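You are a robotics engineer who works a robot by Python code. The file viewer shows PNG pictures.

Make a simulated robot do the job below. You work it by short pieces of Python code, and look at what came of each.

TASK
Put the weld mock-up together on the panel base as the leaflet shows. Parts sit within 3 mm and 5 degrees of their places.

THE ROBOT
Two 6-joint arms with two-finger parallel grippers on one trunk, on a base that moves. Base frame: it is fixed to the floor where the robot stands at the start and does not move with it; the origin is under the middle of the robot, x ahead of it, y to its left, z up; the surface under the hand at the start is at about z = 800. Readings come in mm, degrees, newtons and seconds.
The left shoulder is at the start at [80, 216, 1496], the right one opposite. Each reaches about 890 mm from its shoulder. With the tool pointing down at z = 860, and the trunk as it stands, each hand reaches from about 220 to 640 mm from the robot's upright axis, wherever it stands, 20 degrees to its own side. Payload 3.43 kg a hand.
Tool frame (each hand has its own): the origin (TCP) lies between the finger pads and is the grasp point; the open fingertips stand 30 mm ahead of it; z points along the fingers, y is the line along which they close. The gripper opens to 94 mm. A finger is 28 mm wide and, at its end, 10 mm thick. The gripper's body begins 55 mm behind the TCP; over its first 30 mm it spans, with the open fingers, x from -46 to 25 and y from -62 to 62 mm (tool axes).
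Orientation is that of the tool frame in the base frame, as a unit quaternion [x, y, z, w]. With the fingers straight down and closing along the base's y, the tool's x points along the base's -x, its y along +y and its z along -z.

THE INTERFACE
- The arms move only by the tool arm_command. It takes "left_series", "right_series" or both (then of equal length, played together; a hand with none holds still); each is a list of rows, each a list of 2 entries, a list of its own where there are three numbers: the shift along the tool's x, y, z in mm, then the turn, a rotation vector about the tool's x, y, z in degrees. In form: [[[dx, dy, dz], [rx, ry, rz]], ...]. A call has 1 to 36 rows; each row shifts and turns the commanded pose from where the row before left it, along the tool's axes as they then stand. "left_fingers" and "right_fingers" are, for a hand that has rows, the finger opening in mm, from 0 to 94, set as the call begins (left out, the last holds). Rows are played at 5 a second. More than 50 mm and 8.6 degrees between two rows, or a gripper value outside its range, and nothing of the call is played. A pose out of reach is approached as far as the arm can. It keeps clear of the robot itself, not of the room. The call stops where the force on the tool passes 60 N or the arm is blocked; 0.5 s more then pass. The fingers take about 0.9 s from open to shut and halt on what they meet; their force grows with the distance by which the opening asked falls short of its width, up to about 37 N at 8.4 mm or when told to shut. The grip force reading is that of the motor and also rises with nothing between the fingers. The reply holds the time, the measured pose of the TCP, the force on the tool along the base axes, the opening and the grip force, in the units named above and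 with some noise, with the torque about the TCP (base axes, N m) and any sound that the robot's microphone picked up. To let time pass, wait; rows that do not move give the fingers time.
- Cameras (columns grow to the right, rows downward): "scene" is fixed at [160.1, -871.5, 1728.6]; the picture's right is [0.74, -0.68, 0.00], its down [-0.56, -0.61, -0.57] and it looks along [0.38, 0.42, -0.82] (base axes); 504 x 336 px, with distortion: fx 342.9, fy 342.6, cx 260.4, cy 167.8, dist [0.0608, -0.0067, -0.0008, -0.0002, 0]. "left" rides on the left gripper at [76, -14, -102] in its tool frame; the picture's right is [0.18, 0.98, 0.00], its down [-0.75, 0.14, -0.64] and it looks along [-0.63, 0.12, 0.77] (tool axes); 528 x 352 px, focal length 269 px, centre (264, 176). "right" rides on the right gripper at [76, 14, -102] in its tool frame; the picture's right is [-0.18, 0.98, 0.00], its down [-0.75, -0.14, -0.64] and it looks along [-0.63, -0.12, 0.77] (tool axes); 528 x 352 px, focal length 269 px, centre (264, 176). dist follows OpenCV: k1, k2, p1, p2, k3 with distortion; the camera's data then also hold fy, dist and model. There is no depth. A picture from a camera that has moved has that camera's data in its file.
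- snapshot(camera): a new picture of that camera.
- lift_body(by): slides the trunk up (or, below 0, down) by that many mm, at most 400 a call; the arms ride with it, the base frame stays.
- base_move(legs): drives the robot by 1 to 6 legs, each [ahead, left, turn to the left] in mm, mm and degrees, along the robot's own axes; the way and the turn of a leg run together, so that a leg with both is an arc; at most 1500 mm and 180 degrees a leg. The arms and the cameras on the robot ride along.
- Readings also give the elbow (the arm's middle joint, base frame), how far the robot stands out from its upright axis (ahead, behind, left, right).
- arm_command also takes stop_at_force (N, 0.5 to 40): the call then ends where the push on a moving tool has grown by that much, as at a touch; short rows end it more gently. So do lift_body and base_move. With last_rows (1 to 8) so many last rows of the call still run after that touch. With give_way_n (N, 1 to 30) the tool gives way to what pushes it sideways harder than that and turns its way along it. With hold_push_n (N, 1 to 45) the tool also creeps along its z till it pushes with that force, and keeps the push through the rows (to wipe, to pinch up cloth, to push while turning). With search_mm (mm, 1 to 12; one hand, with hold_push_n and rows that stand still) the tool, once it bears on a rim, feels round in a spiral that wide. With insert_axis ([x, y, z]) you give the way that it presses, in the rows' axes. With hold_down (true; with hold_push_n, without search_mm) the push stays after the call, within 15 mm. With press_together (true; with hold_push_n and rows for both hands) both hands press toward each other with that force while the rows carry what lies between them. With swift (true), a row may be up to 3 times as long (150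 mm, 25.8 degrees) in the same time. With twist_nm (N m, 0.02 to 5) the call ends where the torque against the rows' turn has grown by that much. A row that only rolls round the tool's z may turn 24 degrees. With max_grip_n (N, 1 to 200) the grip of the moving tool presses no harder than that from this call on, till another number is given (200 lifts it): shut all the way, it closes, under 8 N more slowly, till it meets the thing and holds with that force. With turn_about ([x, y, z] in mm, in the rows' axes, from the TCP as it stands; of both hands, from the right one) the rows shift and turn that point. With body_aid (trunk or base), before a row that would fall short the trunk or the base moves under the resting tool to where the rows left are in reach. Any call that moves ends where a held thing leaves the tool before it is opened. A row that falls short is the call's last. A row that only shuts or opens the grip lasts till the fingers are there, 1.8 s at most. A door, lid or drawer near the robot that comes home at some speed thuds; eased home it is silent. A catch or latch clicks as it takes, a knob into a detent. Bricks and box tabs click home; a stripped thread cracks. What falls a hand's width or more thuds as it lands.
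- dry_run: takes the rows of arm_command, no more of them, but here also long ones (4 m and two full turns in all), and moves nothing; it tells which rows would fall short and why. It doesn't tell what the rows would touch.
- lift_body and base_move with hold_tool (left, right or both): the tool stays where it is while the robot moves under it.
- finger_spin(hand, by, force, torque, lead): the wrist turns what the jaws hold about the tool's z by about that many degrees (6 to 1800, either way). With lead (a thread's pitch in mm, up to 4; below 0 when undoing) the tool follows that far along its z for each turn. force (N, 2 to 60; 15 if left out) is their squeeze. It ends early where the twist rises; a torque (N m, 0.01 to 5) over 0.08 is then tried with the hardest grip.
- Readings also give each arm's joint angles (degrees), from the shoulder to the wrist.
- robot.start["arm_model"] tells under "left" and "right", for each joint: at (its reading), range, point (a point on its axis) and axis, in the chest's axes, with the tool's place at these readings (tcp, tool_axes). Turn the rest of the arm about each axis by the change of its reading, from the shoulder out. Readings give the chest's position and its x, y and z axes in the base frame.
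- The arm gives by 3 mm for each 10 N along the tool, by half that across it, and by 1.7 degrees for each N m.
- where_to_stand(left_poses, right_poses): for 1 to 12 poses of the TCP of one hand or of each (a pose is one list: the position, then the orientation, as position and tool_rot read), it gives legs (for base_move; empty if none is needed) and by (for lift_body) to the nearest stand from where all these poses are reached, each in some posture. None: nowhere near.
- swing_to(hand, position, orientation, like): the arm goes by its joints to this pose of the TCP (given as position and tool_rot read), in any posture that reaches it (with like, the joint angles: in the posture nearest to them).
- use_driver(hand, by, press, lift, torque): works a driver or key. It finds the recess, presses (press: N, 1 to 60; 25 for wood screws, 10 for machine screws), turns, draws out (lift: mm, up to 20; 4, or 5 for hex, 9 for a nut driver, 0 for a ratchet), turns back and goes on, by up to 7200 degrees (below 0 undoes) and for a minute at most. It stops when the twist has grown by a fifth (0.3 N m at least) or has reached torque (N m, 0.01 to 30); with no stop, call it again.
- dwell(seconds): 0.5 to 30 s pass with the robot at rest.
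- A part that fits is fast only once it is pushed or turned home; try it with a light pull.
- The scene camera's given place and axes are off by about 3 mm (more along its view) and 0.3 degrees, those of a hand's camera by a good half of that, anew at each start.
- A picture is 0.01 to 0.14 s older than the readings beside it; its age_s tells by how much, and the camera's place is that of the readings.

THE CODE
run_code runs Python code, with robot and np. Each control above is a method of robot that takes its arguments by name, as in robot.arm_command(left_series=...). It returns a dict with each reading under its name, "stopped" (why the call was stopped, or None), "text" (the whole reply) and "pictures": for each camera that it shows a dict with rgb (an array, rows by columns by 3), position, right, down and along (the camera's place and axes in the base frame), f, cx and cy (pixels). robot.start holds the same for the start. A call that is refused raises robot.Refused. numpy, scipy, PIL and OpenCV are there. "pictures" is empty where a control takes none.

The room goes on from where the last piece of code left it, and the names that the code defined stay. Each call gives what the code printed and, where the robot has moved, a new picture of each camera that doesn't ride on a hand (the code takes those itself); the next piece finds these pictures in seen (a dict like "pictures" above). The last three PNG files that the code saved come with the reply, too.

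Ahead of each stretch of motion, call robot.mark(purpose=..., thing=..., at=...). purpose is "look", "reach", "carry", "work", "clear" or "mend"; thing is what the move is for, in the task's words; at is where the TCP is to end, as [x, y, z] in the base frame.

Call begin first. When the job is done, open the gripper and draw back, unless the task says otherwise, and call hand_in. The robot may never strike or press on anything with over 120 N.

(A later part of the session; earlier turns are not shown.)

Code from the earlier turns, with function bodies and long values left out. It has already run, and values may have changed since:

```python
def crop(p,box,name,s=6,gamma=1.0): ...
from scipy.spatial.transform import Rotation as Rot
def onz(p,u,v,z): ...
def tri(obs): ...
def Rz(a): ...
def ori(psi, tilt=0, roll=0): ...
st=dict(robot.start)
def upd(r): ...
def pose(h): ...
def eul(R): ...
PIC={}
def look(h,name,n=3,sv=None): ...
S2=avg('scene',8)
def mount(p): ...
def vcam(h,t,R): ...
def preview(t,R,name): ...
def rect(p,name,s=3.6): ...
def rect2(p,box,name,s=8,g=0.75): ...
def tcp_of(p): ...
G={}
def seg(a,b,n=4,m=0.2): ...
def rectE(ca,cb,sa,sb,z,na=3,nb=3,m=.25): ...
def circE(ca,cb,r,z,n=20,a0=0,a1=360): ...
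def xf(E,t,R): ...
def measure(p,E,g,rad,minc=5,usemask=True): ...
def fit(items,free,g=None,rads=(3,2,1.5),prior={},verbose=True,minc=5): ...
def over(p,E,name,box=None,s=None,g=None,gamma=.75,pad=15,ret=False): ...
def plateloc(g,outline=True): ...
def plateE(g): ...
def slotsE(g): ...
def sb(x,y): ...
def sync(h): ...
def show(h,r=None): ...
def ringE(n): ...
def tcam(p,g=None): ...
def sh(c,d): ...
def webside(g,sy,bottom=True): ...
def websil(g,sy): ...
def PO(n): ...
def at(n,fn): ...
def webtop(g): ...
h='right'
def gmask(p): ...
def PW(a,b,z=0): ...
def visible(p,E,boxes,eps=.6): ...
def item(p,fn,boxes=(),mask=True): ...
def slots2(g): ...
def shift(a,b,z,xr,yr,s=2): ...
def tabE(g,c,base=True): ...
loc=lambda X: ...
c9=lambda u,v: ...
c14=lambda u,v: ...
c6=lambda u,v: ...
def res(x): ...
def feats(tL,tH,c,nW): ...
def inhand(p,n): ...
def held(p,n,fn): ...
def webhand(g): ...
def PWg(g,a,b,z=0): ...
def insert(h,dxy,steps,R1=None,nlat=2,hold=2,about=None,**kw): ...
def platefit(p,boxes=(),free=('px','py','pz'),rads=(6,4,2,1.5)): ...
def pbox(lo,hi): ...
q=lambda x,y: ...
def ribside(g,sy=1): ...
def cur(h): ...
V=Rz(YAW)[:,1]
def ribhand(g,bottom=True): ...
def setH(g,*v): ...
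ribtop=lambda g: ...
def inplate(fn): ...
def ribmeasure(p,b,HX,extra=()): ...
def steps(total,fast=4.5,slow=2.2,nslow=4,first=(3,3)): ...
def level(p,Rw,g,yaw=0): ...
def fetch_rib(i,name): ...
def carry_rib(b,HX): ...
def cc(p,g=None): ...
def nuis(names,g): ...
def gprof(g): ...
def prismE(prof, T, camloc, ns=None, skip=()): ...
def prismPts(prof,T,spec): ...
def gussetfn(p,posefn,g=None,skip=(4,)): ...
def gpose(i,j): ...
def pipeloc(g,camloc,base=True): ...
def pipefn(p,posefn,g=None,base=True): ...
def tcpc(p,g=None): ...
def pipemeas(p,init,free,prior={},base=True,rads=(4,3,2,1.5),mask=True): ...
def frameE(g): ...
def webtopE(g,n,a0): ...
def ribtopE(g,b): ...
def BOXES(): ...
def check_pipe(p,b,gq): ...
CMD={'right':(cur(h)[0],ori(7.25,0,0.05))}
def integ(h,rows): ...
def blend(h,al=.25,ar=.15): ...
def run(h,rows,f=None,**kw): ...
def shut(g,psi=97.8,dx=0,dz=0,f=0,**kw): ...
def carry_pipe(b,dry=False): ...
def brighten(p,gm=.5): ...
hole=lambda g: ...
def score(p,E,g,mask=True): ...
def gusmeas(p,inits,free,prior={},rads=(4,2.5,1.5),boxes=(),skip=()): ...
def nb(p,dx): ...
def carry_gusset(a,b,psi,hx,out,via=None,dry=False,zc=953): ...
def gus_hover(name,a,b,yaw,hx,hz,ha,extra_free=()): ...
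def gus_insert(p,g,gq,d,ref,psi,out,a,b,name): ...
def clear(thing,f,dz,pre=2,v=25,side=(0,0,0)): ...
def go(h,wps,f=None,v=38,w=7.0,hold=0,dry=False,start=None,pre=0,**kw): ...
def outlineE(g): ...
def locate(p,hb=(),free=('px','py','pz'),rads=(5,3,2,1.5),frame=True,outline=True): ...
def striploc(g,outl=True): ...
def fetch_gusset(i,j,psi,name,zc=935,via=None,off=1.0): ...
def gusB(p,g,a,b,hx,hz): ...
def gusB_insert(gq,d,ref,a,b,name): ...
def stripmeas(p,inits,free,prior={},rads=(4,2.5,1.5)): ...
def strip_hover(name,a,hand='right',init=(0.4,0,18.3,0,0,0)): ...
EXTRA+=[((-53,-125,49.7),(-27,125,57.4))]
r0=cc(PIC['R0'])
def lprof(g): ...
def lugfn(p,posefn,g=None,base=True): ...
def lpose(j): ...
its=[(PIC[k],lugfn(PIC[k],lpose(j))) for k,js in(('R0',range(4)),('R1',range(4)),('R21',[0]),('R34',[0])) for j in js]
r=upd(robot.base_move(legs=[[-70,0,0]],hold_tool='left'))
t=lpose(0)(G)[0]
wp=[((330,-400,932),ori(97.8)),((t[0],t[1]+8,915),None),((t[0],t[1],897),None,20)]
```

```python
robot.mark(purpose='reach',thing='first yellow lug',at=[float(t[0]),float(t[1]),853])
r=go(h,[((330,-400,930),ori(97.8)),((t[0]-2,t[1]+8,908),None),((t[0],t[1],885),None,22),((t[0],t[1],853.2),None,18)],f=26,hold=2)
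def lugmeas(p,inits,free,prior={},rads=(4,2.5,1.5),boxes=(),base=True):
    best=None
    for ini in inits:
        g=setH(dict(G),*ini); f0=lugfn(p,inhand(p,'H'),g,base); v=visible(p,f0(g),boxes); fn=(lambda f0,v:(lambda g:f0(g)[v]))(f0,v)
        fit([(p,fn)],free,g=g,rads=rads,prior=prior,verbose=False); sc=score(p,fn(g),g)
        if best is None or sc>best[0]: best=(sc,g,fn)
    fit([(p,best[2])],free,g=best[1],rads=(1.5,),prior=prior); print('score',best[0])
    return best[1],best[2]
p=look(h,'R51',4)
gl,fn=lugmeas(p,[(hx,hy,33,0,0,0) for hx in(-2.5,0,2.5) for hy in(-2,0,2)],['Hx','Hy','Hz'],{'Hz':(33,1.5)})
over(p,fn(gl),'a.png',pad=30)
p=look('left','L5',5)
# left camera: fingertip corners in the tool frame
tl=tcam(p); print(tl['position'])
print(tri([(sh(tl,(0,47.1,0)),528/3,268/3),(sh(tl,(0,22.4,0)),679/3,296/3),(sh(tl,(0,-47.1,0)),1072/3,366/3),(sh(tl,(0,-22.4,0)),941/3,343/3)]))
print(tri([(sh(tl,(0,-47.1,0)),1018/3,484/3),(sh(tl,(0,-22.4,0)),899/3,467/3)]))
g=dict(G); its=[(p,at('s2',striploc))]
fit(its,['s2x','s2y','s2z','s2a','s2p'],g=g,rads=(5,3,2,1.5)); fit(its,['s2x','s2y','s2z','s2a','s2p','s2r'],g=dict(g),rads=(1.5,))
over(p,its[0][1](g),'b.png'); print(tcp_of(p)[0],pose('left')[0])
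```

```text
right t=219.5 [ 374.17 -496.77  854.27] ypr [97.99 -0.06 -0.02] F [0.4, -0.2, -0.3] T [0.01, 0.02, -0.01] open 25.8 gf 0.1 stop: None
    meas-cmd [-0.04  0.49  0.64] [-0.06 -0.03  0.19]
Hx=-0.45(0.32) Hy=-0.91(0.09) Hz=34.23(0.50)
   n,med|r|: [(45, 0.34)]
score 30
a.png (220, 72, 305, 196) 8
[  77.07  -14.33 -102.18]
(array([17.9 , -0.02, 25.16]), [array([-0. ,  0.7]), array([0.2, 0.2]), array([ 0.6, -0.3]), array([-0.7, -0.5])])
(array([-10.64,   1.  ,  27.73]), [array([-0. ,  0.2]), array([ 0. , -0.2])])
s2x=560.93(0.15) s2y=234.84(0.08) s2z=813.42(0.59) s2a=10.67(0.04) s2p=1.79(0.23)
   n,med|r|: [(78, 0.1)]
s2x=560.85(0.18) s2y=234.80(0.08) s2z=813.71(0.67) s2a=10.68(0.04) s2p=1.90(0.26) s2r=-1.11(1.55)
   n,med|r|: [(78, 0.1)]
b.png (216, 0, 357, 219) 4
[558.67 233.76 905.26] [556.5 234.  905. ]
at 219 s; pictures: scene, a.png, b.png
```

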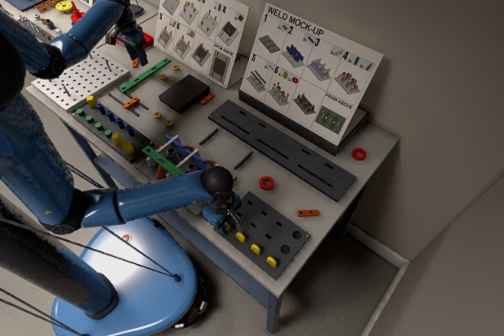

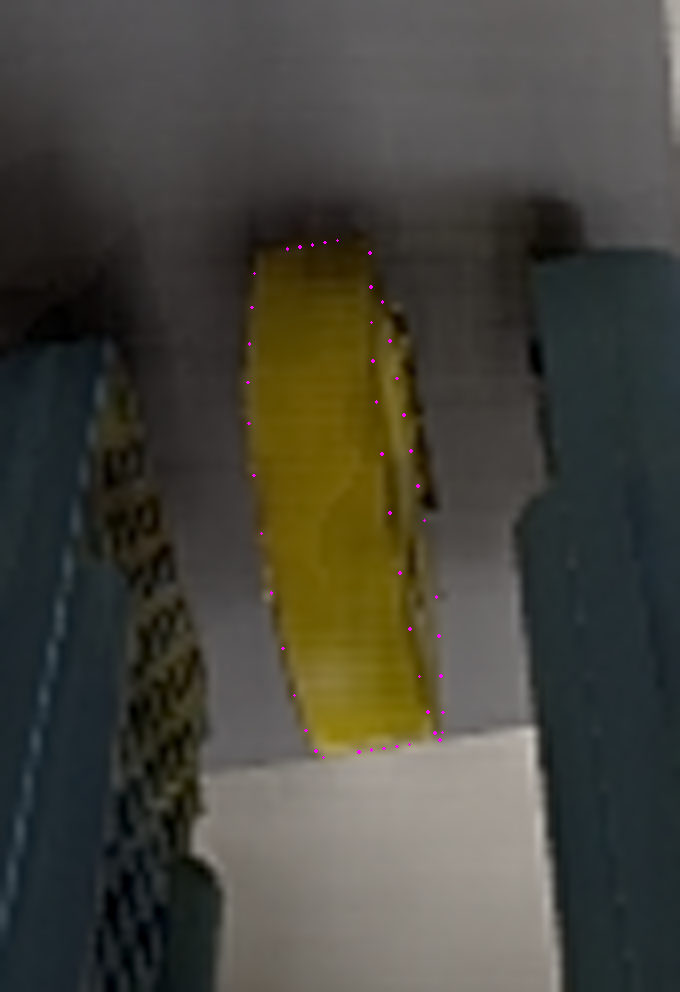

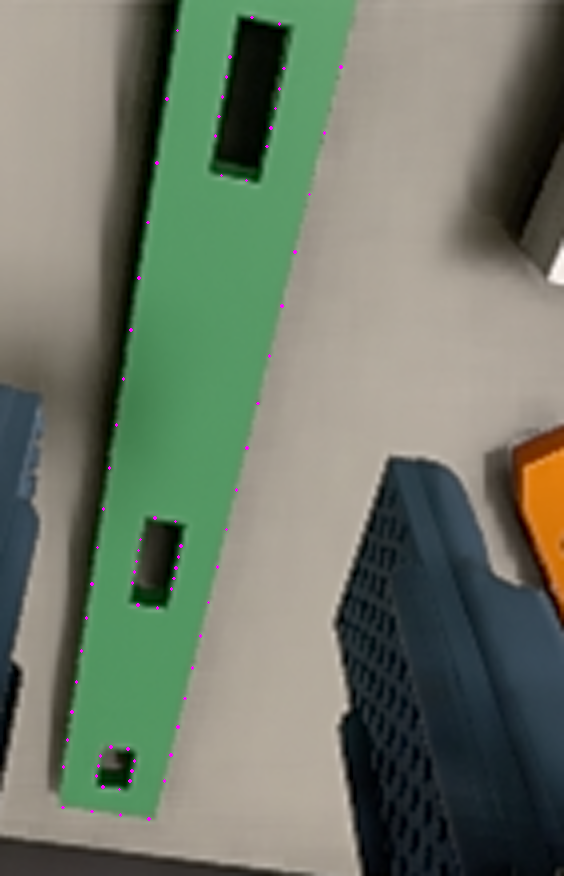

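```python
h='left'
Rg=ori(10.68,-2.0); tg=np.array([g['s2x'],g['s2y'],g['s2z']])+Rg@[-1.0,0,-20.3]; d=tg-tcp_of(p)[0]; print(d)
t0,_=CMD[h]
robot.mark(purpose='reach',thing='left green strip',at=[float(x) for x in t0+d])
r=go(h,[(t0+[d[0],d[1],-35],Rg,22),(t0+d+[0,0,8],None,14),(t0+d,None,6)],f=40,hold=2)
p=look(h,'L6',5)
g,fn=stripmeas(p,[(hx,hy,20,0,0,0) for hx in(-1,1,3) for hy in(-2,0,2)],['Hx','Hy','Hz','Ha','Hp'],{'Hp':(0,.5)})
over(p,fn(g),'a.png',box=(150,0,400,240),s=4)
```

```text
[  3.93   1.39 -71.58]
left t=221.3 [562.56 235.17 832.09] ypr [10.83 -1.94  0.04] F [-0.2, 0.1, 0.6] T [-0.01, 0.01, 0.0] open 40.6 gf 0.0 stop: None
    meas-cmd [0.04 0.43 0.72] [ 0.05 -0.05  0.14]
Hx=2.10(0.12) Hy=0.74(0.05) Hz=19.71(0.27) Ha=-0.17(0.06) Hp=-0.05(0.24)
   n,med|r|: [(52, 0.23)]
score 45
a.png (150, 0, 400, 240) 4
at 221 s; pictures: scene, a.png
```

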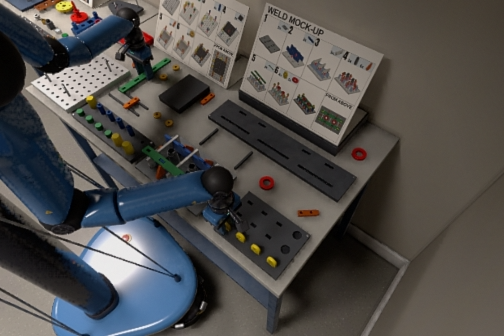

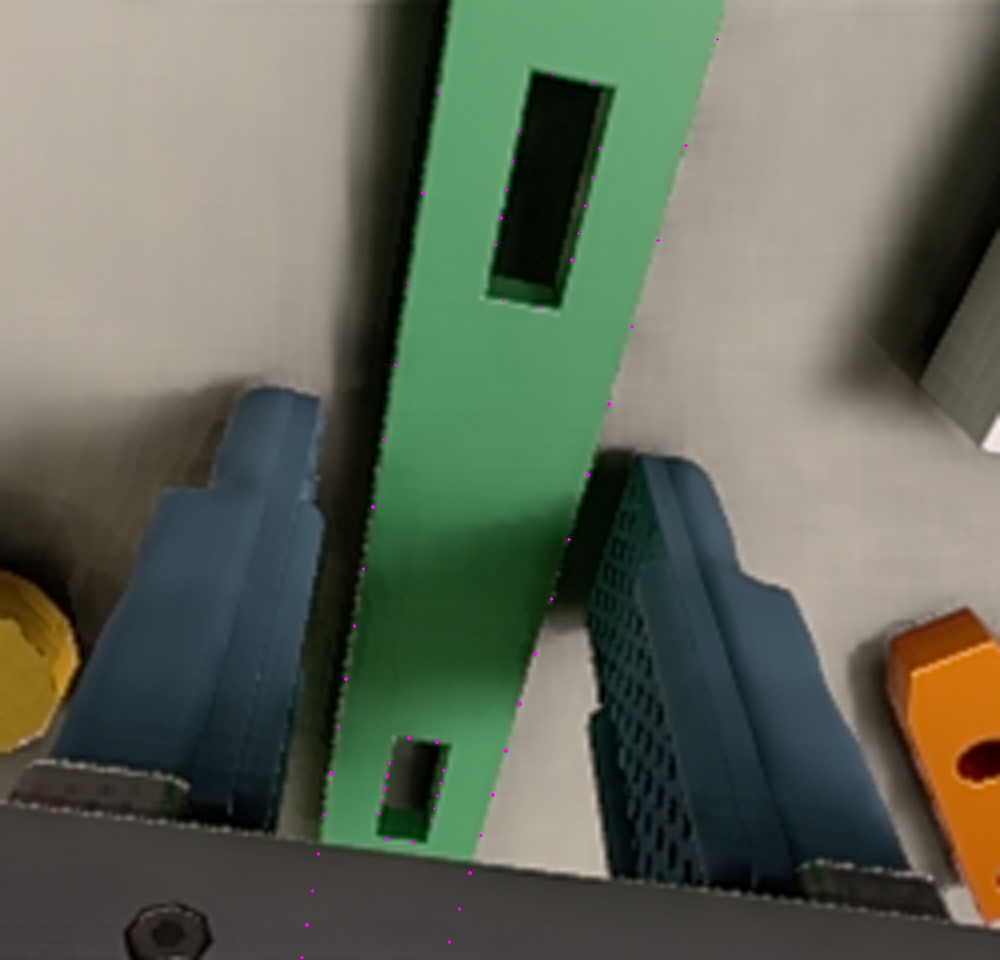

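```python
t0,R0_=CMD[h]
r=go(h,[(t0+R0_@[0,0.6,0],Rz(-0.15)@R0_)],f=0,hold=4); assert 22<st['left_opening']<27
t0,_=CMD[h]; tgt=PW(40.3,0)-ori(-82.2)@[2.1,0,0]; tgt[2]=911
robot.mark(purpose='carry',thing='left green strip',at=[float(tgt[0]),float(tgt[1]),895])
wp=[(t0+[0,0,15],None,12),(t0+[-2,-3,80],ori(10),30),(t0+[-12,-60,105],ori(4)),((tgt[0]+15,tgt[1]+50,940),ori(-78)),((tgt[0]+2,tgt[1]+4,932),ori(-82.2),28),(tgt,None,14)]
r=go(h,wp,hold=2)
p,g,gq,d,ref,Rw=strip_hover('L7',40,'left',(2.1,0,19.7,0,0,0))
```

```text
left t=222.4 [563.25 233.68 832.49] ypr [10.75 -1.92 -0.02] F [-0.1, -0.6, -0.8] T [0.02, -0.02, -0.01] open 24.6 gf 36.9 stop: None
    meas-cmd [ 0.59 -0.41  0.4 ] [-0.01 -0.08  0.2 ]
left t=227.5 [ 442.5  -250.17  910.08] ypr [-82.12  -0.08   0.26] F [-0.6, -0.5, -0.1] T [0.02, 0.0, -0.03] open 24.6 gf 37.1 stop: None
    meas-cmd [-1.56 -0.48 -0.01] [ 0.11 -0.25  0.08]
px=388.48(0.11) py=-261.73(0.16) pz=796.65(0.20)
   n,med|r|: [(0, None), (23, 0.21), (7, 0.23)]
Hx=1.87(0.14) Hy=0.16(0.07) Hz=19.68(0.35) Ha=-0.24(0.08) Hp=-0.03(0.36) Hr=-0.01(0.39)
   n,med|r|: [(38, 0.25)]
score 32
delta [-14.02  -8.   -36.05] plate [-14.98  -6.02 -36.05] [-82.36   0.05   0.25]
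a.png (0, 0, 528, 240) 3
at 228 s; pictures: scene, a.png
```

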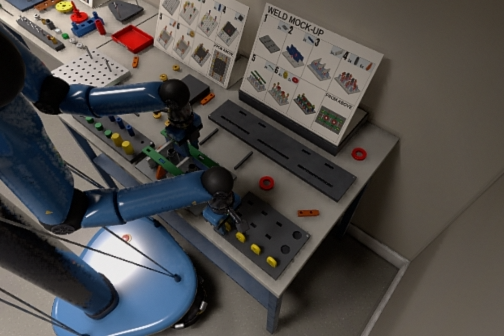

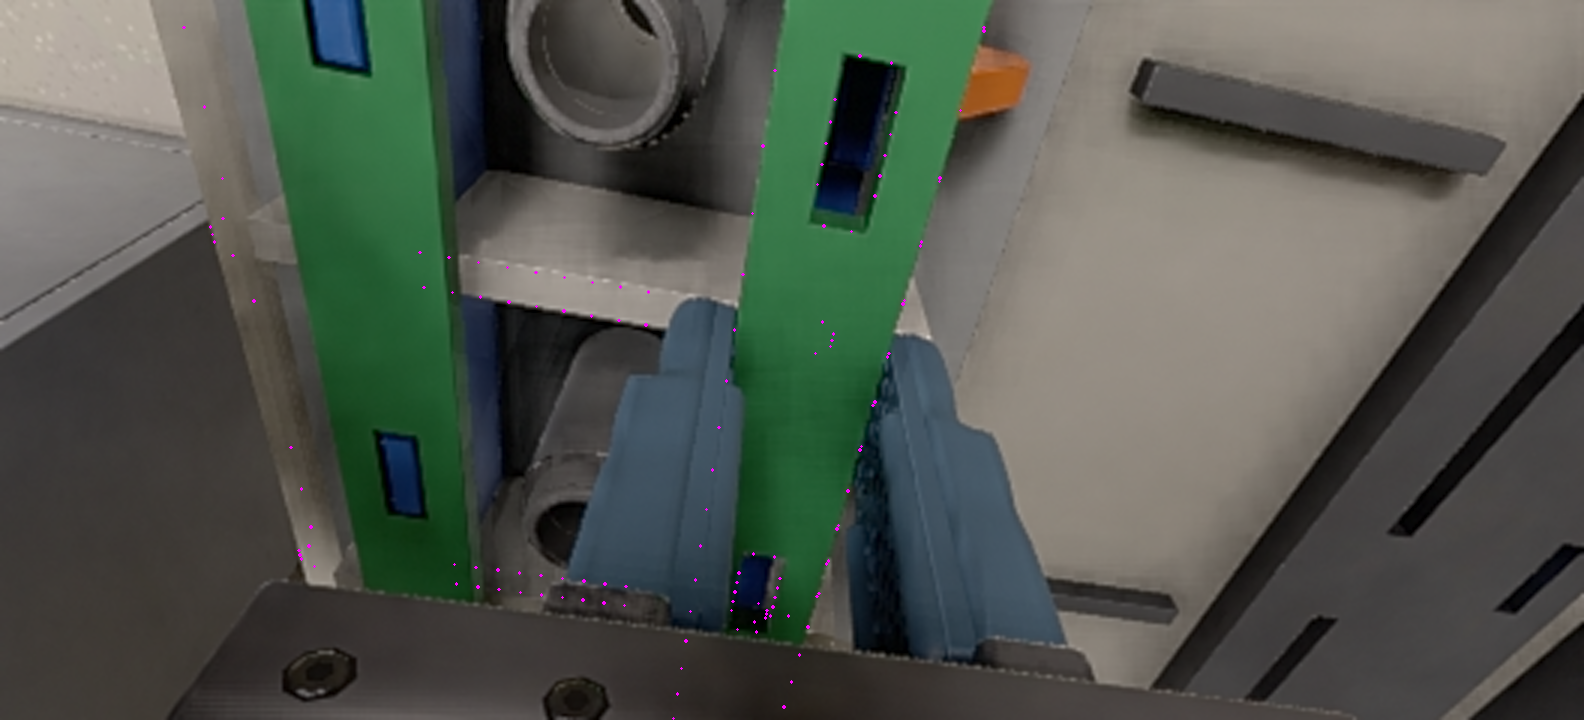

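```python
G.update(SNa=.2,SNb=0.,SFa=.4,SFb=0.,sZ=57.6)
def stripplaced(g,n,a0): 
    return xf(striploc(g),(a0+g[n+'a'],g[n+'b'],g['sZ']),Rz(90))
STRIPS=[('SN',-40)]
def topE(g): return np.vstack([stripplaced(g,n,a) for n,a in STRIPS]+[circE(0,b,g['pr'],g['pH'],20) for b in(45,-45)])
def locate2(p,hb=(),free=('px','py','pz'),offs=((0,0,0),),rads=(4,2.5,1.5)):
    bx=BOXES()+list(hb); best=None
    bxt=[b for b in bx]
    its=[item(p,inplate(topE),bx),item(p,inplate(frameE),bx),item(p,outlineE,bx)]
    for o in offs:
        g=dict(G); g['px']+=o[0];g['py']+=o[1];g['pz']+=o[2]
        fit(its[:2],list(free),g=g,rads=rads,verbose=False); sc=sum(score(p,i[1](g),g) for i in its)
        if best is None or sc>best[0]: best=(sc,g)
    g=best[1]; fit(its,list(free),g=g,rads=(1.5,1.2)); print('score',best[0]); return g,its
EXTRA[0]=((-14,31,0),(14,59,66)); 
EXTRA=[e for e in EXTRA if e[1][2] not in(66,68)]+[((-13,b-13,0),(13,b+13,66)) for b in(45,-45)]
def strip_hover2(p,a,init,offs):
    t,R=tcp_of(p)
    g,its=locate2(p,[(t,R,(-128,-14,18),(128,14,29))],('px','py','pz','pyaw'),offs)
    gq,fn=stripmeas(p,[init],['Hx','Hy','Hz','Ha','Hp','Hr'],{'Hp':(0,.5),'Hr':(0,.4),'Hz':(init[2],.7)},rads=(3,2,1.5))
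    w,Rw=inhand(p,'H')(gq); ref=w+Rw@[0,0,-8]; n='WN' if a<0 else 'WF'; d=PWg(g,a+G[n+'a'],G[n+'b'],49.7)-ref
    print('delta',d,'plate',Rz(-7.8)@d,Rot.from_matrix(Rw).as_euler('ZYX',degrees=True))
    over(p,np.vstack([i[1](g) for i in its]+[fn(gq)]),'a.png',box=(0,0,528,240),s=3)
    return g,gq,d,ref,Rw
p=PIC['L7']
g,gq,d,ref,Rw=strip_hover2(p,40,(2,0,19.7,0,0,0),[(x,y,-2) for x in(-2,1) for y in(-5,-2,1)])
```

```text
px=404.37(0.06) py=-250.56(0.09) pz=814.04(0.16) pyaw=7.55(0.05)
   n,med|r|: [(63, 0.19), (21, 0.41), (8, 0.74)]
score 62
Hx=1.87(0.14) Hy=0.15(0.07) Hz=19.68(0.36) Ha=-0.24(0.08) Hp=-0.04(0.36) Hr=-0.01(0.39)
   n,med|r|: [(38, 0.25)]
score 32
delta [  1.9    3.   -18.66] plate [  2.29   2.71 -18.66] [-82.36   0.04   0.25]
a.png (0, 0, 528, 240) 3
at 228 s; pictures: a.png
```

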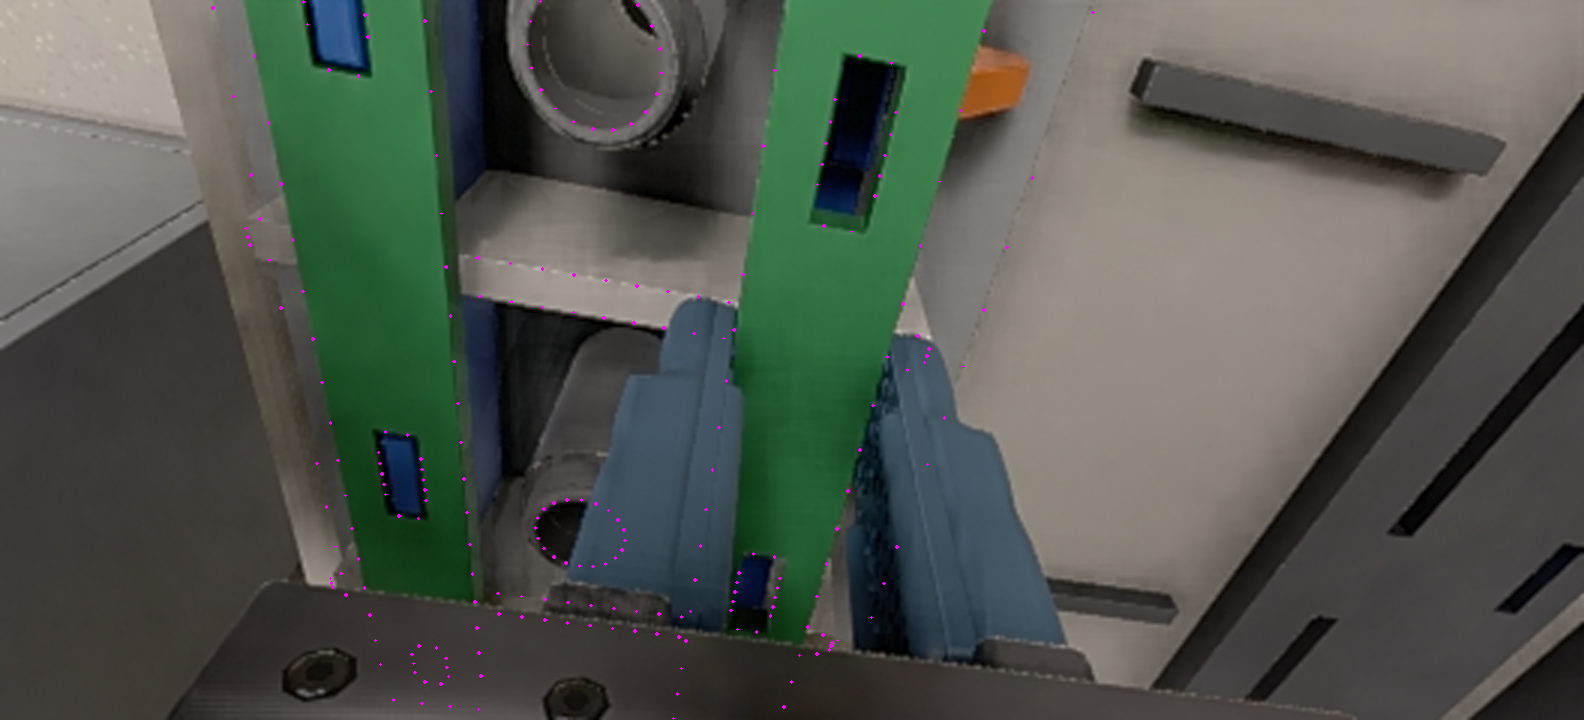

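```python
r=insert(h,d+[-.15,0,0],steps(18.7+1.6,fast=2.4,slow=1.8,first=(2,2.5)),Rz(-0.05)@ori(-82.12,-0.05,0.05),about=ref,stop_at_force=8)
p=look(h,'L8',5)
g,gq,d,ref,Rw=strip_hover2(p,40,(2,0,19.7,0,0,0),[(x,y,-3) for x in(-1,2) for y in(0,3)])
```

```text
left t=230.3 [ 443.63 -247.61  892.54] ypr [-82.12  -0.08   0.11] F [-0.9, 0.8, 5.8] T [0.01, 0.12, 0.01] open 24.6 gf 37.1 stop: None
    read [441.9, -246.0, 894.3] meanF [-0.39, 0.96, 5.83] 
    meas-cmd [-2.2  -0.19  0.99] [ 0.14 -0.26  0.12]
px=403.57(0.06) py=-250.23(0.07) pz=814.35(0.13) pyaw=7.55(0.04)
   n,med|r|: [(62, 0.21), (17, 0.29), (5, 0.3)]
score 61
Hx=1.83(0.12) Hy=0.29(0.05) Hz=19.67(0.27) Ha=-0.03(0.07) Hp=-0.21(0.29) Hr=-0.06(0.40)
   n,med|r|: [(37, 0.11)]
score 35
delta [-0.1   0.82 -0.82] plate [ 0.01  0.82 -0.82] [-82.15  -0.13   0.05]
a.png (0, 0, 528, 240) 3
at 230 s; pictures: scene, a.png
```

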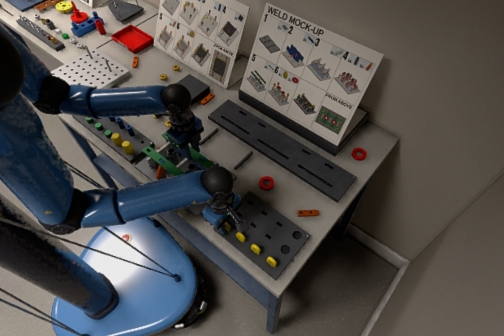

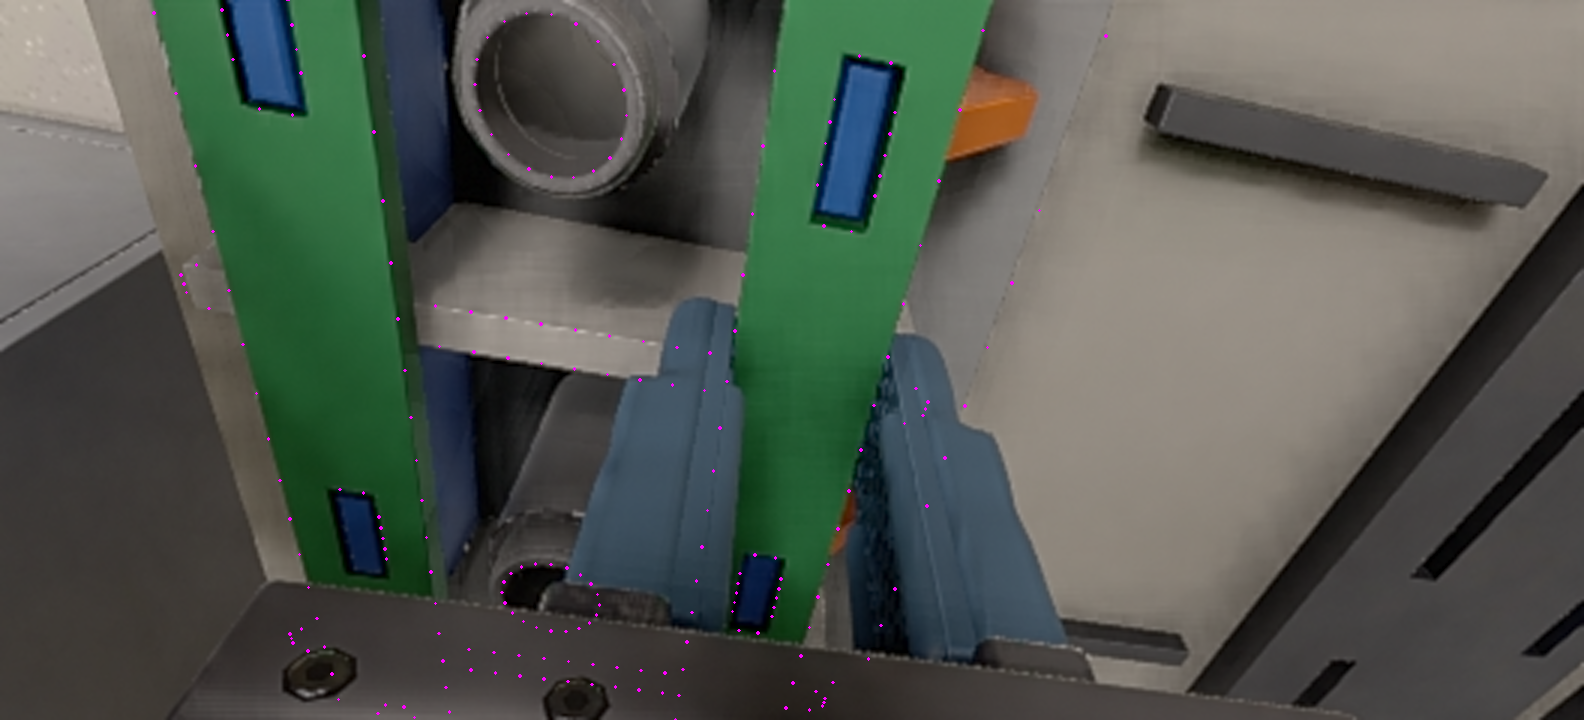

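```python
t0,_=CMD[h]
robot.mark(purpose='clear',thing='left green strip',at=[480,80,955])
r=go(h,[(t0+[0,0,45],None,25),(t0+[4,35,60],None),((480,80,955),None)],f=38,pre=2)
STRIPS.append(('SF',40)); EXTRA+=[((27,-125,49.7),(53,125,57.4))]
h='right'
p=look(h,'R52',4)
gl,fn=lugmeas(p,[(hx,hy,33.5,0,0,0) for hx in(-1,1) for hy in(-1,0)],['Hx','Hy','Hz'],{'Hz':(33.5,1.)})
robot.mark(purpose='reach',thing='first yellow lug',at=[float(x) for x in CMD[h][0]])
shut(gl,97.8,dx=-0.3); assert 5<st['right_opening']<9
p=look(h,'R53',4); crop(p,(200,60,330,200),'a.png',7,.6)
```

```text
left t=235.0 [480.53  80.96 953.53] ypr [-82.13  -0.01   0.1 ] F [-0.8, 0.0, 0.2] T [0.0, -0.01, 0.0] open 37.9 gf 0.1 stop: None
    meas-cmd [ 0.57  0.93 -0.68] [ 0.05 -0.23  0.09]
Hx=-0.33(0.25) Hy=-0.62(0.08) Hz=33.89(0.39)
   n,med|r|: [(46, 0.3)]
score 27
right t=236.6 [ 374.37 -496.85  853.98] ypr [97.99 -0.05 -0.02] F [0.5, 0.1, 0.7] T [0.02, 0.02, 0.0] open 6.7 gf 36.7 stop: None
    meas-cmd [-0.2  -0.02  0.18] [-0.05 -0.03  0.19]
at 237 s; pictures: scene, a.png
```

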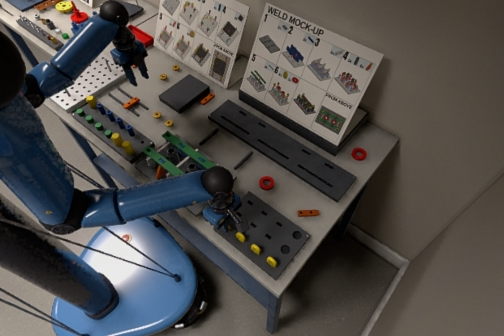

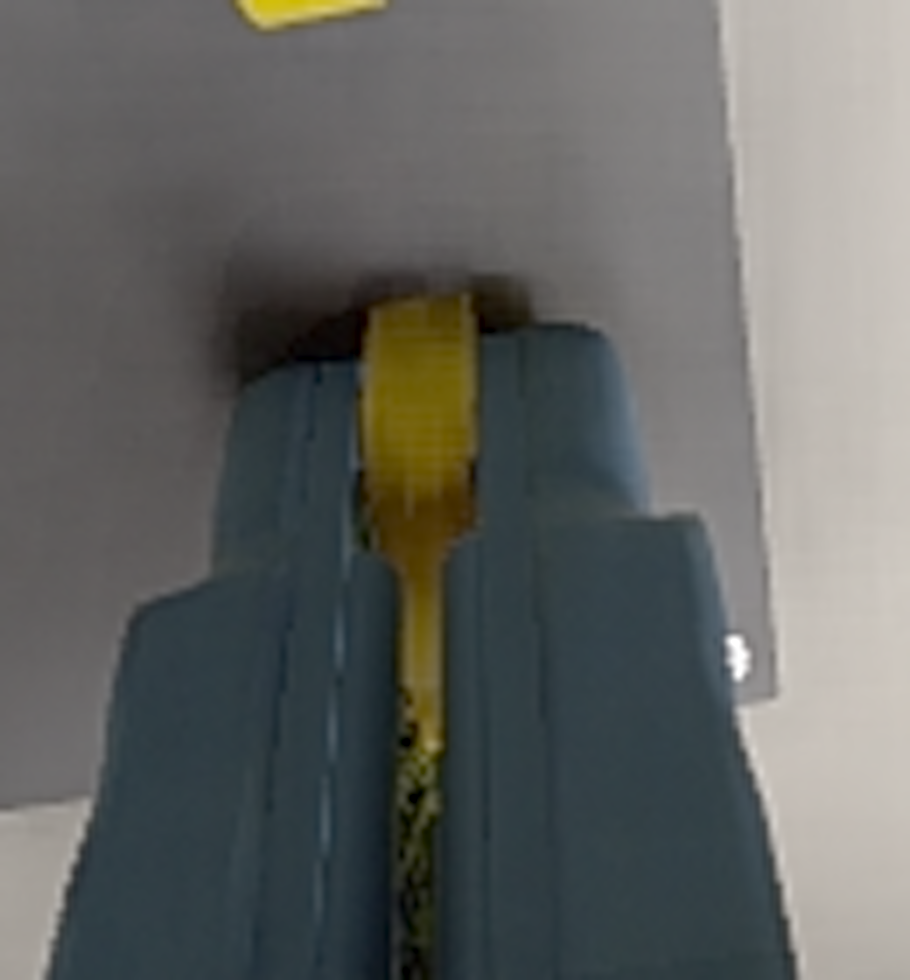

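```python
def carry_lug(a,b,hx,zc=943):
    t0,_=CMD[h]; tgt=PW(a+.3,b)-ori(97.8)@[hx,0,0]; tgt[2]=924.5
    robot.mark(purpose='carry',thing='yellow lug',at=[float(tgt[0]),float(tgt[1]),909])
    b1=t0*.85+tgt*.15; b1[2]=zc-8; b2=t0*.05+tgt*.95; b2[2]=zc; m=t0*.65+tgt*.35; m[2]=zc
    return go(h,[(t0+[0,0,13],None,11),(t0+[0,0,45],None,28),(b1,ori(97.8)),(m,None),(b2,None),(tgt,None,14)],hold=2)
def lug_hover(name,a,b,hx,hz):
    p=look(h,name,5); t,R=tcp_of(p); n='SN' if a<0 else 'SF'
    hb=[(t,R,(hx-15,-5,3),(hx+15,5,hz+1)),(t,R,(hx-8,-5,3),(hx+8,5,hz+8))]
    g,its=locate2(p,hb,offs=[(0,0,0),(0,-2,0),(0,2,0)])
    # the target strip itself
    it=item(p,inplate(lambda g:stripplaced(g,n,a)),BOXES()+hb); fit([it],[n+'a',n+'b'],g=g,rads=(1.5,),prior={n+'a':.5,n+'b':.5})
    gq=setH(dict(G),hx,-.25,hz,0,0,0)
    fn=held(p,'H',lambda g:np.vstack([seg((-g['lw'],-2.6,0),(-g['lw'],2.6,0),5,0.)]+[seg((-g['lw'],s*3.95,2),(-g['lw'],s*3.95,14),4,0.) for s in(1,-1)]))
    fit([(p,fn,False)],['Hx','Hy'],g=gq,rads=(2,1.5),prior={'Hy':(-.25,.15)})
    w,Rw=inhand(p,'H')(gq); ref=w+Rw@[0,0,-3]; d=PWg(g,a+g[n+'a'],b+g[n+'b'],g['sZ']-3)-ref
    print('delta',d,'plate',Rz(-7.8)@d,Rot.from_matrix(Rw).as_euler('ZYX',degrees=True))
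    over(p,np.vstack([i[1](g) for i in its]+[fn(gq)]),'a.png',box=(0,0,528,240),s=3)
    return p,g,gq,d,ref
hx,hz=-0.1,33.9
carry_lug(40,108,hx)
p,g,gq,d,ref=lug_hover('R54',40,108,hx,hz)
```

```text
right t=240.2 [ 428.59 -141.9   924.58] ypr [97.87 -0.14 -0.05] F [-0.1, 0.5, -0.4] T [-0.01, 0.0, 0.03] open 6.7 gf 36.4 stop: None
    meas-cmd [-0.89 -0.07  0.59] [-0.13 -0.06  0.07]
px=403.57(0.05) py=-255.17(0.07) pz=817.63(0.13)
   n,med|r|: [(31, 0.17), (30, 0.18), (12, 0.24)]
score 55
SFa=0.38(0.07) SFb=-0.21(0.09)
   n,med|r|: [(15, 0.24)]
Hx=-0.40(0.09) Hy=-0.23(0.11)
   n,med|r|: [(13, 0.21)]
delta [  0.14  -1.35 -15.45] plate [ -0.04  -1.35 -15.45] [97.87  0.14 -0.05]
a.png (0, 0, 528, 240) 3
at 240 s; pictures: scene, a.png
```

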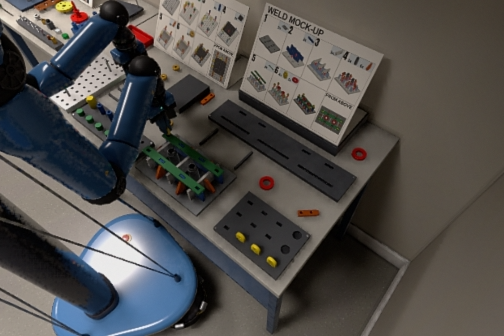

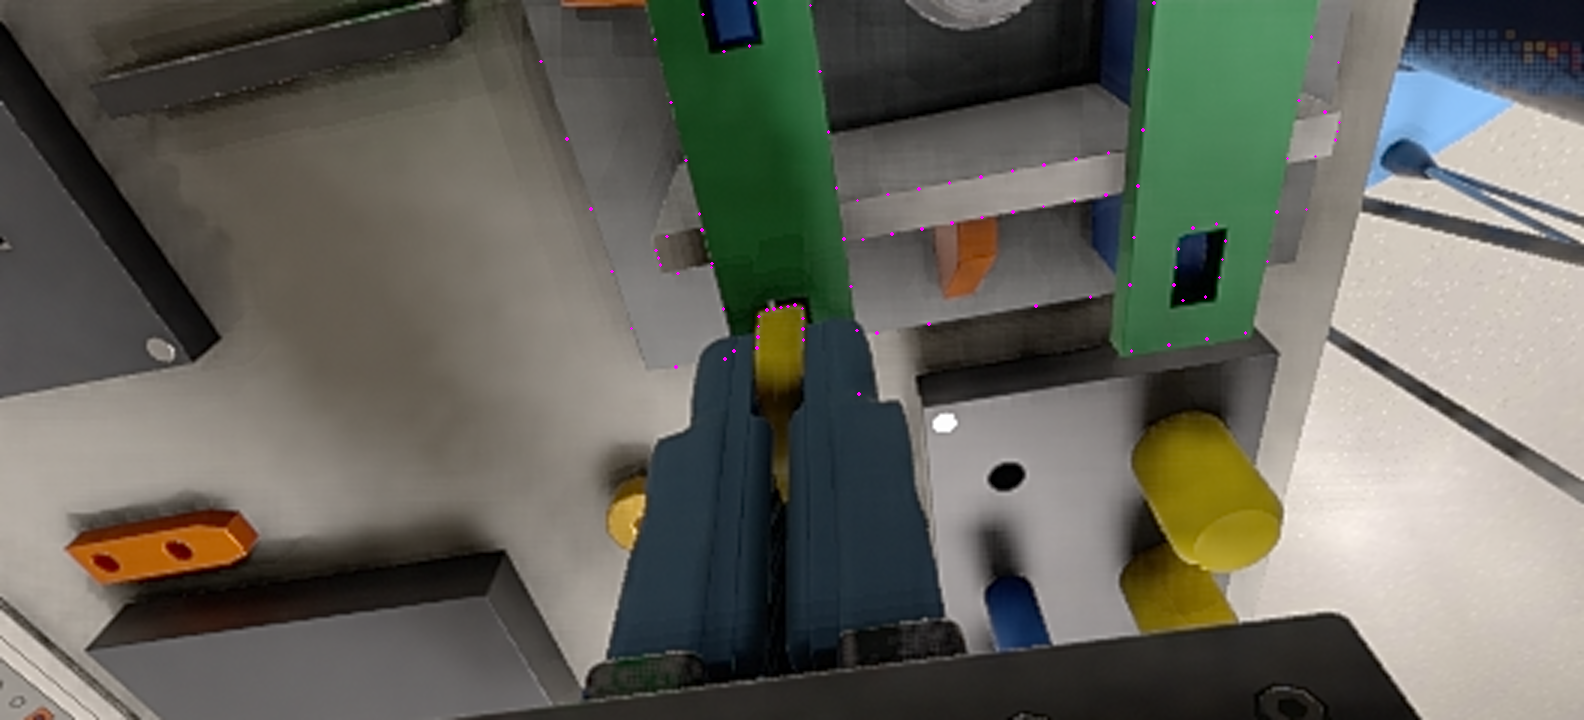

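```python
def lug_insert(d,ref,name,a,b,hx,hz):
    insert(h,d,steps(-d[2]+1.4,fast=2.2,slow=1.8,first=(2,2.5)),ori(97.8),about=ref,stop_at_force=7)
    return lug_hover(name,a,b,hx,hz)
p,g,gq,d,ref=lug_insert(d,ref,'R55',40,108,gq['Hx'],hz)
```

```text
right t=242.9 [ 430.18 -142.49  910.  ] ypr [97.94 -0.15 -0.15] F [-1.1, 0.8, 1.2] T [0.01, 0.01, -0.02] open 6.7 gf 37.5 stop: stopped in row 11 (right hand): the force on the tool changed by as much as was asked; the commanded pose now lies on the row's line, as far along as the tool got
    read [429.8, -139.5, 909.1] meanF [-0.68, -0.54, 5.06] ["stopped in row 11 (right hand): the force on the tool changed by as much as was asked; the commanded pose now lies on the row's line, as far along as the tool got"]
    meas-cmd [1.26 1.05 1.75] [-0.23 -0.23  0.2 ]
px=404.66(0.04) py=-254.52(0.07) pz=818.68(0.10)
   n,med|r|: [(34, 0.24), (30, 0.22), (11, 0.09)]
score 63
SFa=0.46(0.06) SFb=-0.16(0.10)
   n,med|r|: [(16, 0.14)]
Hx=-0.47(0.08) Hy=-0.24(0.09)
   n,med|r|: [(13, 0.13)]
delta [-0.35 -0.11  0.18] plate [-0.36 -0.06  0.18] [97.94  0.15 -0.15]
a.png (0, 0, 528, 240) 3
at 243 s; pictures: scene, a.png
```

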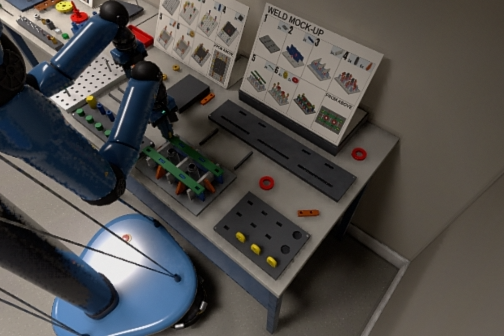

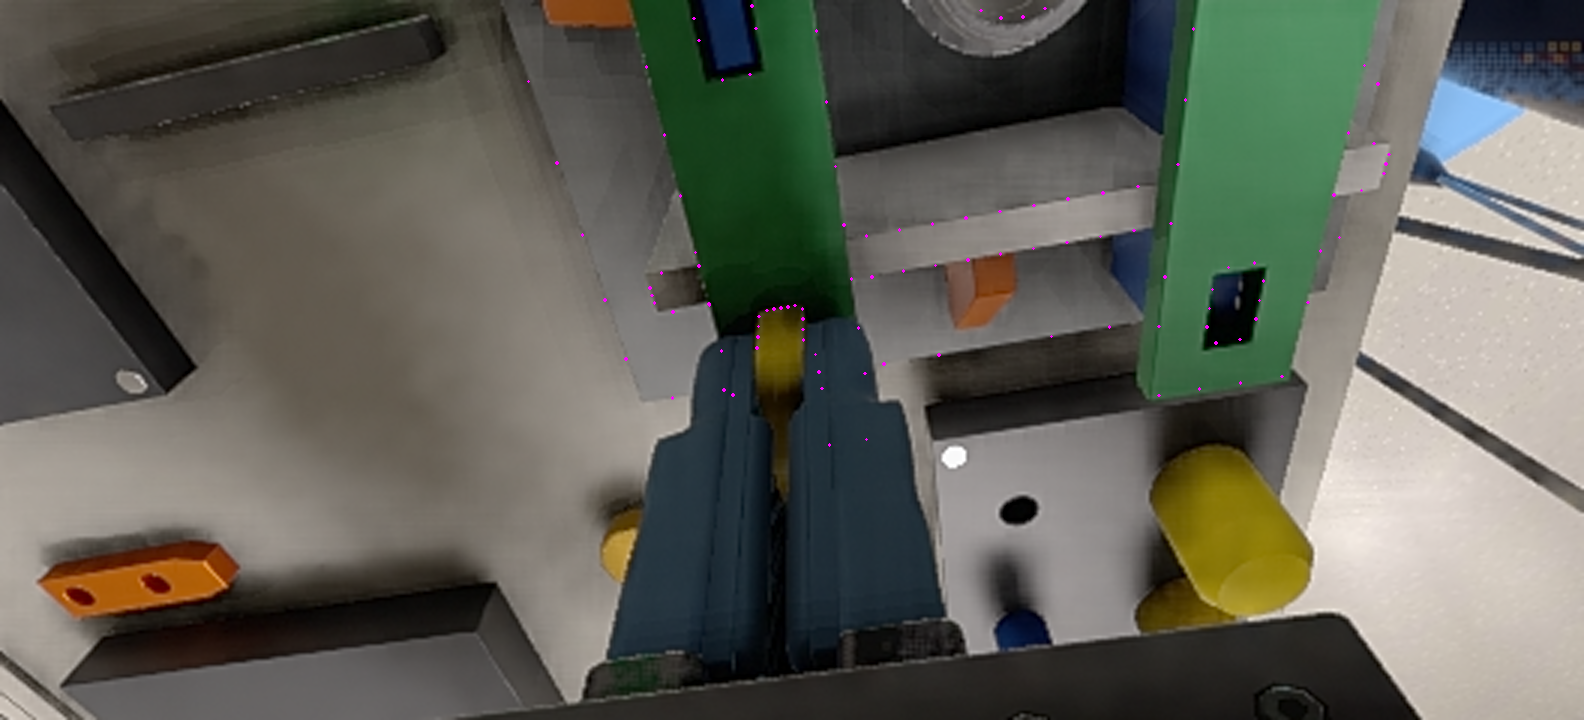

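```python
def fetch_lug(j,name,zc=948):
    t0,_=CMD[h]; g0=lpose(j)(G)[0].copy(); g0[2]=853.4
    robot.mark(purpose='reach',thing='yellow lug',at=[float(x) for x in g0])
    a=t0*.88+g0*.12; a[2]=zc; m=t0*.35+g0*.65; m[2]=zc-8; b=t0*.04+g0*.96; b[2]=905
    go(h,[(a,ori(97.8)),(m,None),(b,None),(g0+[0,0,30],None,22),(g0,None,18)],hold=2,f=26)
    p=look(h,name,4)
    gl,fn=lugmeas(p,[(hx,hy,33.5,0,0,0) for hx in(-2.5,0,2.5) for hy in(-2,0,2)],['Hx','Hy','Hz'],{'Hz':(33.5,1.)})
    over(p,fn(gl),'a.png',pad=30); return gl
EXTRA+=[((36,94,57),(44,122,87))]
clear('first lug',26,36)
gl=fetch_lug(1,'R56')
```

```text
right t=244.6 [ 430.32 -142.53  944.29] ypr [97.95 -0.21 -0.06] F [-0.7, -0.2, -0.4] T [-0.01, 0.01, 0.0] open 25.8 gf 0.1 stop: None
    meas-cmd [-0.18 -0.72 -1.26] [-0.24 -0.07  0.15]
right t=248.2 [ 382.51 -552.41  854.3 ] ypr [97.97 -0.2  -0.07] F [-1.0, -1.2, 0.0] T [-0.02, 0.01, -0.02] open 25.8 gf 0.1 stop: None
    meas-cmd [ 1.15 -0.48  0.55] [-0.19 -0.09  0.17]
Hx=-1.59(0.23) Hy=-0.33(0.07) Hz=34.28(0.38)
   n,med|r|: [(46, 0.22)]
score 28
a.png (222, 73, 306, 198) 8
at 248 s; pictures: scene, a.png
```

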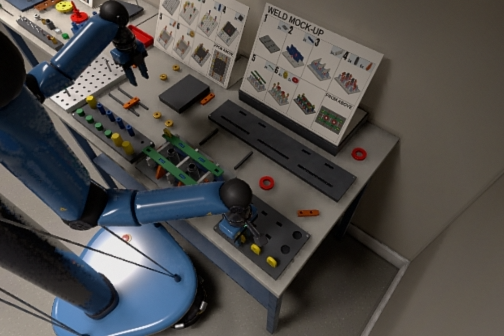

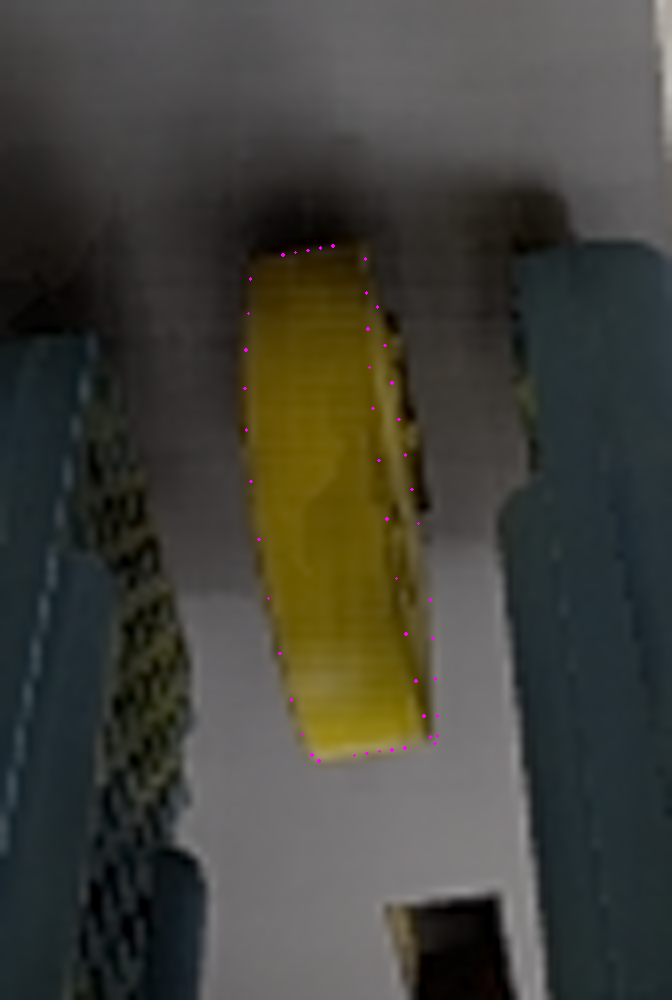

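```python
shut(gl,97.8,dx=-0.8); assert 5<st['right_opening']<9
hx,hz=gl['Hx']+.6,gl['Hz']
carry_lug(-40,108,hx)
p,g,gq,d,ref=lug_hover('R57',-40,108,hx,hz)
```

```text
right t=249.2 [ 382.21 -551.92  854.74] ypr [98.05 -0.1  -0.08] F [0.0, -0.2, 0.8] T [0.01, 0.01, 0.03] open 7.0 gf 36.5 stop: None
    meas-cmd [ 0.82 -0.77  0.78] [-0.09 -0.1   0.25]
right t=253.1 [ 351.29 -153.22  923.25] ypr [98.03 -0.11 -0.17] F [-0.4, 0.1, 0.1] T [0.01, -0.01, 0.0] open 7.0 gf 37.1 stop: None
    meas-cmd [ 0.55 -1.34 -0.63] [-0.09 -0.18  0.23]
px=406.34(0.06) py=-253.72(0.07) pz=816.63(0.12)
   n,med|r|: [(55, 0.2), (30, 0.19), (8, 0.18)]
score 77
SNa=0.21(0.08) SNb=-0.00(0.50)
   n,med|r|: [(15, 0.28)]
Hx=-0.45(0.09) Hy=-0.31(0.08)
   n,med|r|: [(13, 0.12)]
delta [  0.6    0.67 -14.74] plate [  0.69   0.59 -14.74] [98.03  0.11 -0.17]
a.png (0, 0, 528, 240) 3
at 253 s; pictures: scene, a.png
```

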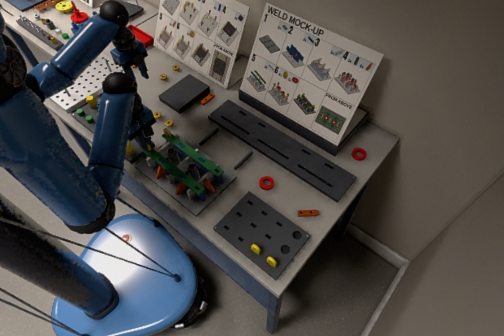

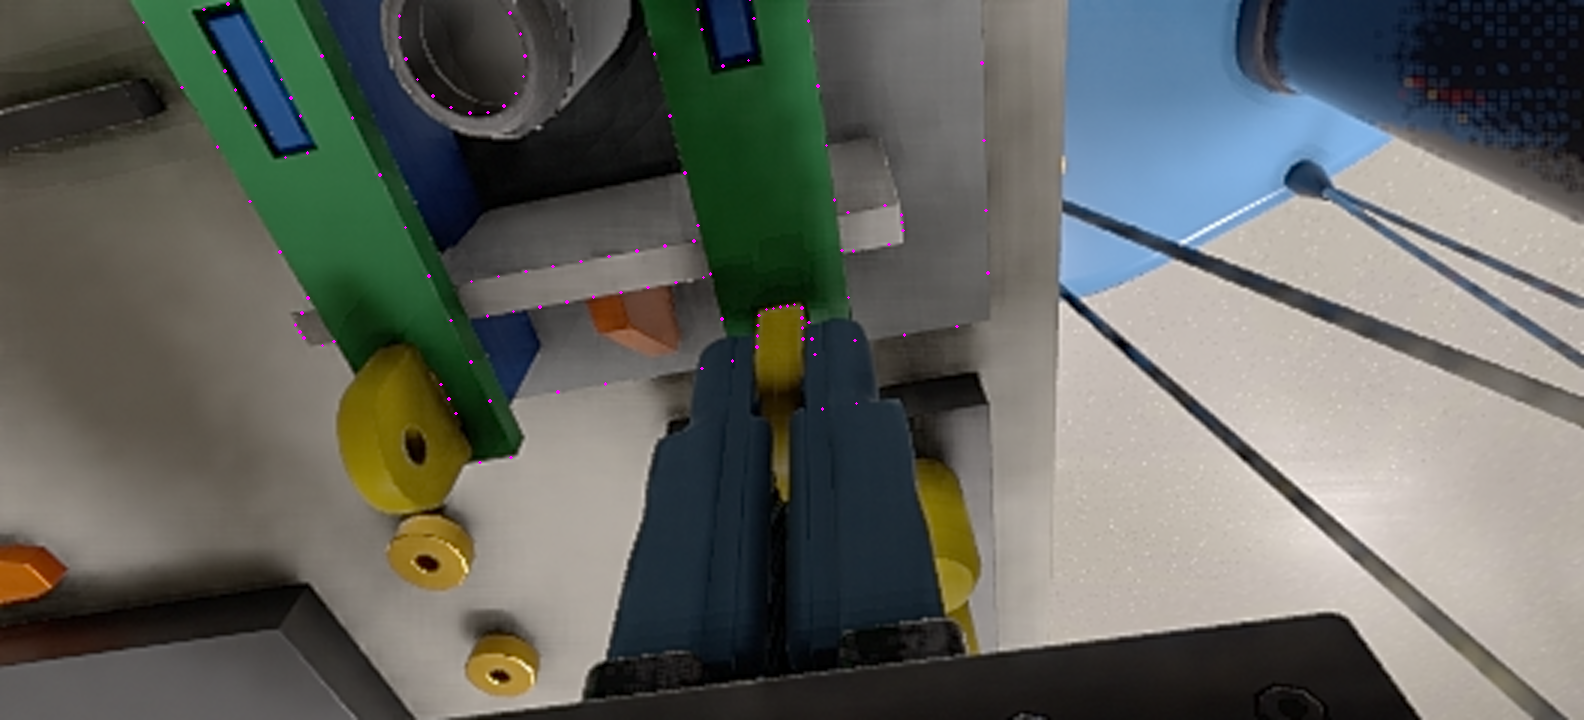

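```python
def lug_insert(d,ref,name,a,b,hx,hz):
    insert(h,d,steps(-d[2]+1.0,fast=2.2,slow=1.8,first=(2,2.5)),ori(97.8),about=ref,stop_at_force=8)
    return lug_hover(name,a,b,hx,hz)
p,g,gq,d,ref=lug_insert(d,ref,'R58',-40,108,gq['Hx'],hz)
```

```text
right t=255.5 [ 350.45 -153.26  909.76] ypr [97.5  -0.15 -0.03] F [0.0, -0.4, 4.2] T [0.04, -0.02, 0.04] open 7.0 gf 36.8 stop: None
    read [349.2, -151.4, 910.0] meanF [0.22, -0.13, 3.89] 
    meas-cmd [-0.63 -0.2   0.01] [-0.22 -0.2  -0.11]
px=405.22(0.05) py=-254.34(0.05) pz=817.68(0.09)
   n,med|r|: [(57, 0.19), (30, 0.1), (7, 0.01)]
score 79
SNa=0.02(0.08) SNb=0.02(0.11)
   n,med|r|: [(16, 0.32)]
Hx=-0.58(0.09) Hy=-0.35(0.08)
   n,med|r|: [(13, 0.17)]
delta [ 0.18 -0.01 -0.2 ] plate [ 0.18 -0.04 -0.2 ] [97.5   0.15 -0.03]
a.png (0, 0, 528, 240) 3
at 256 s; pictures: scene, a.png
```

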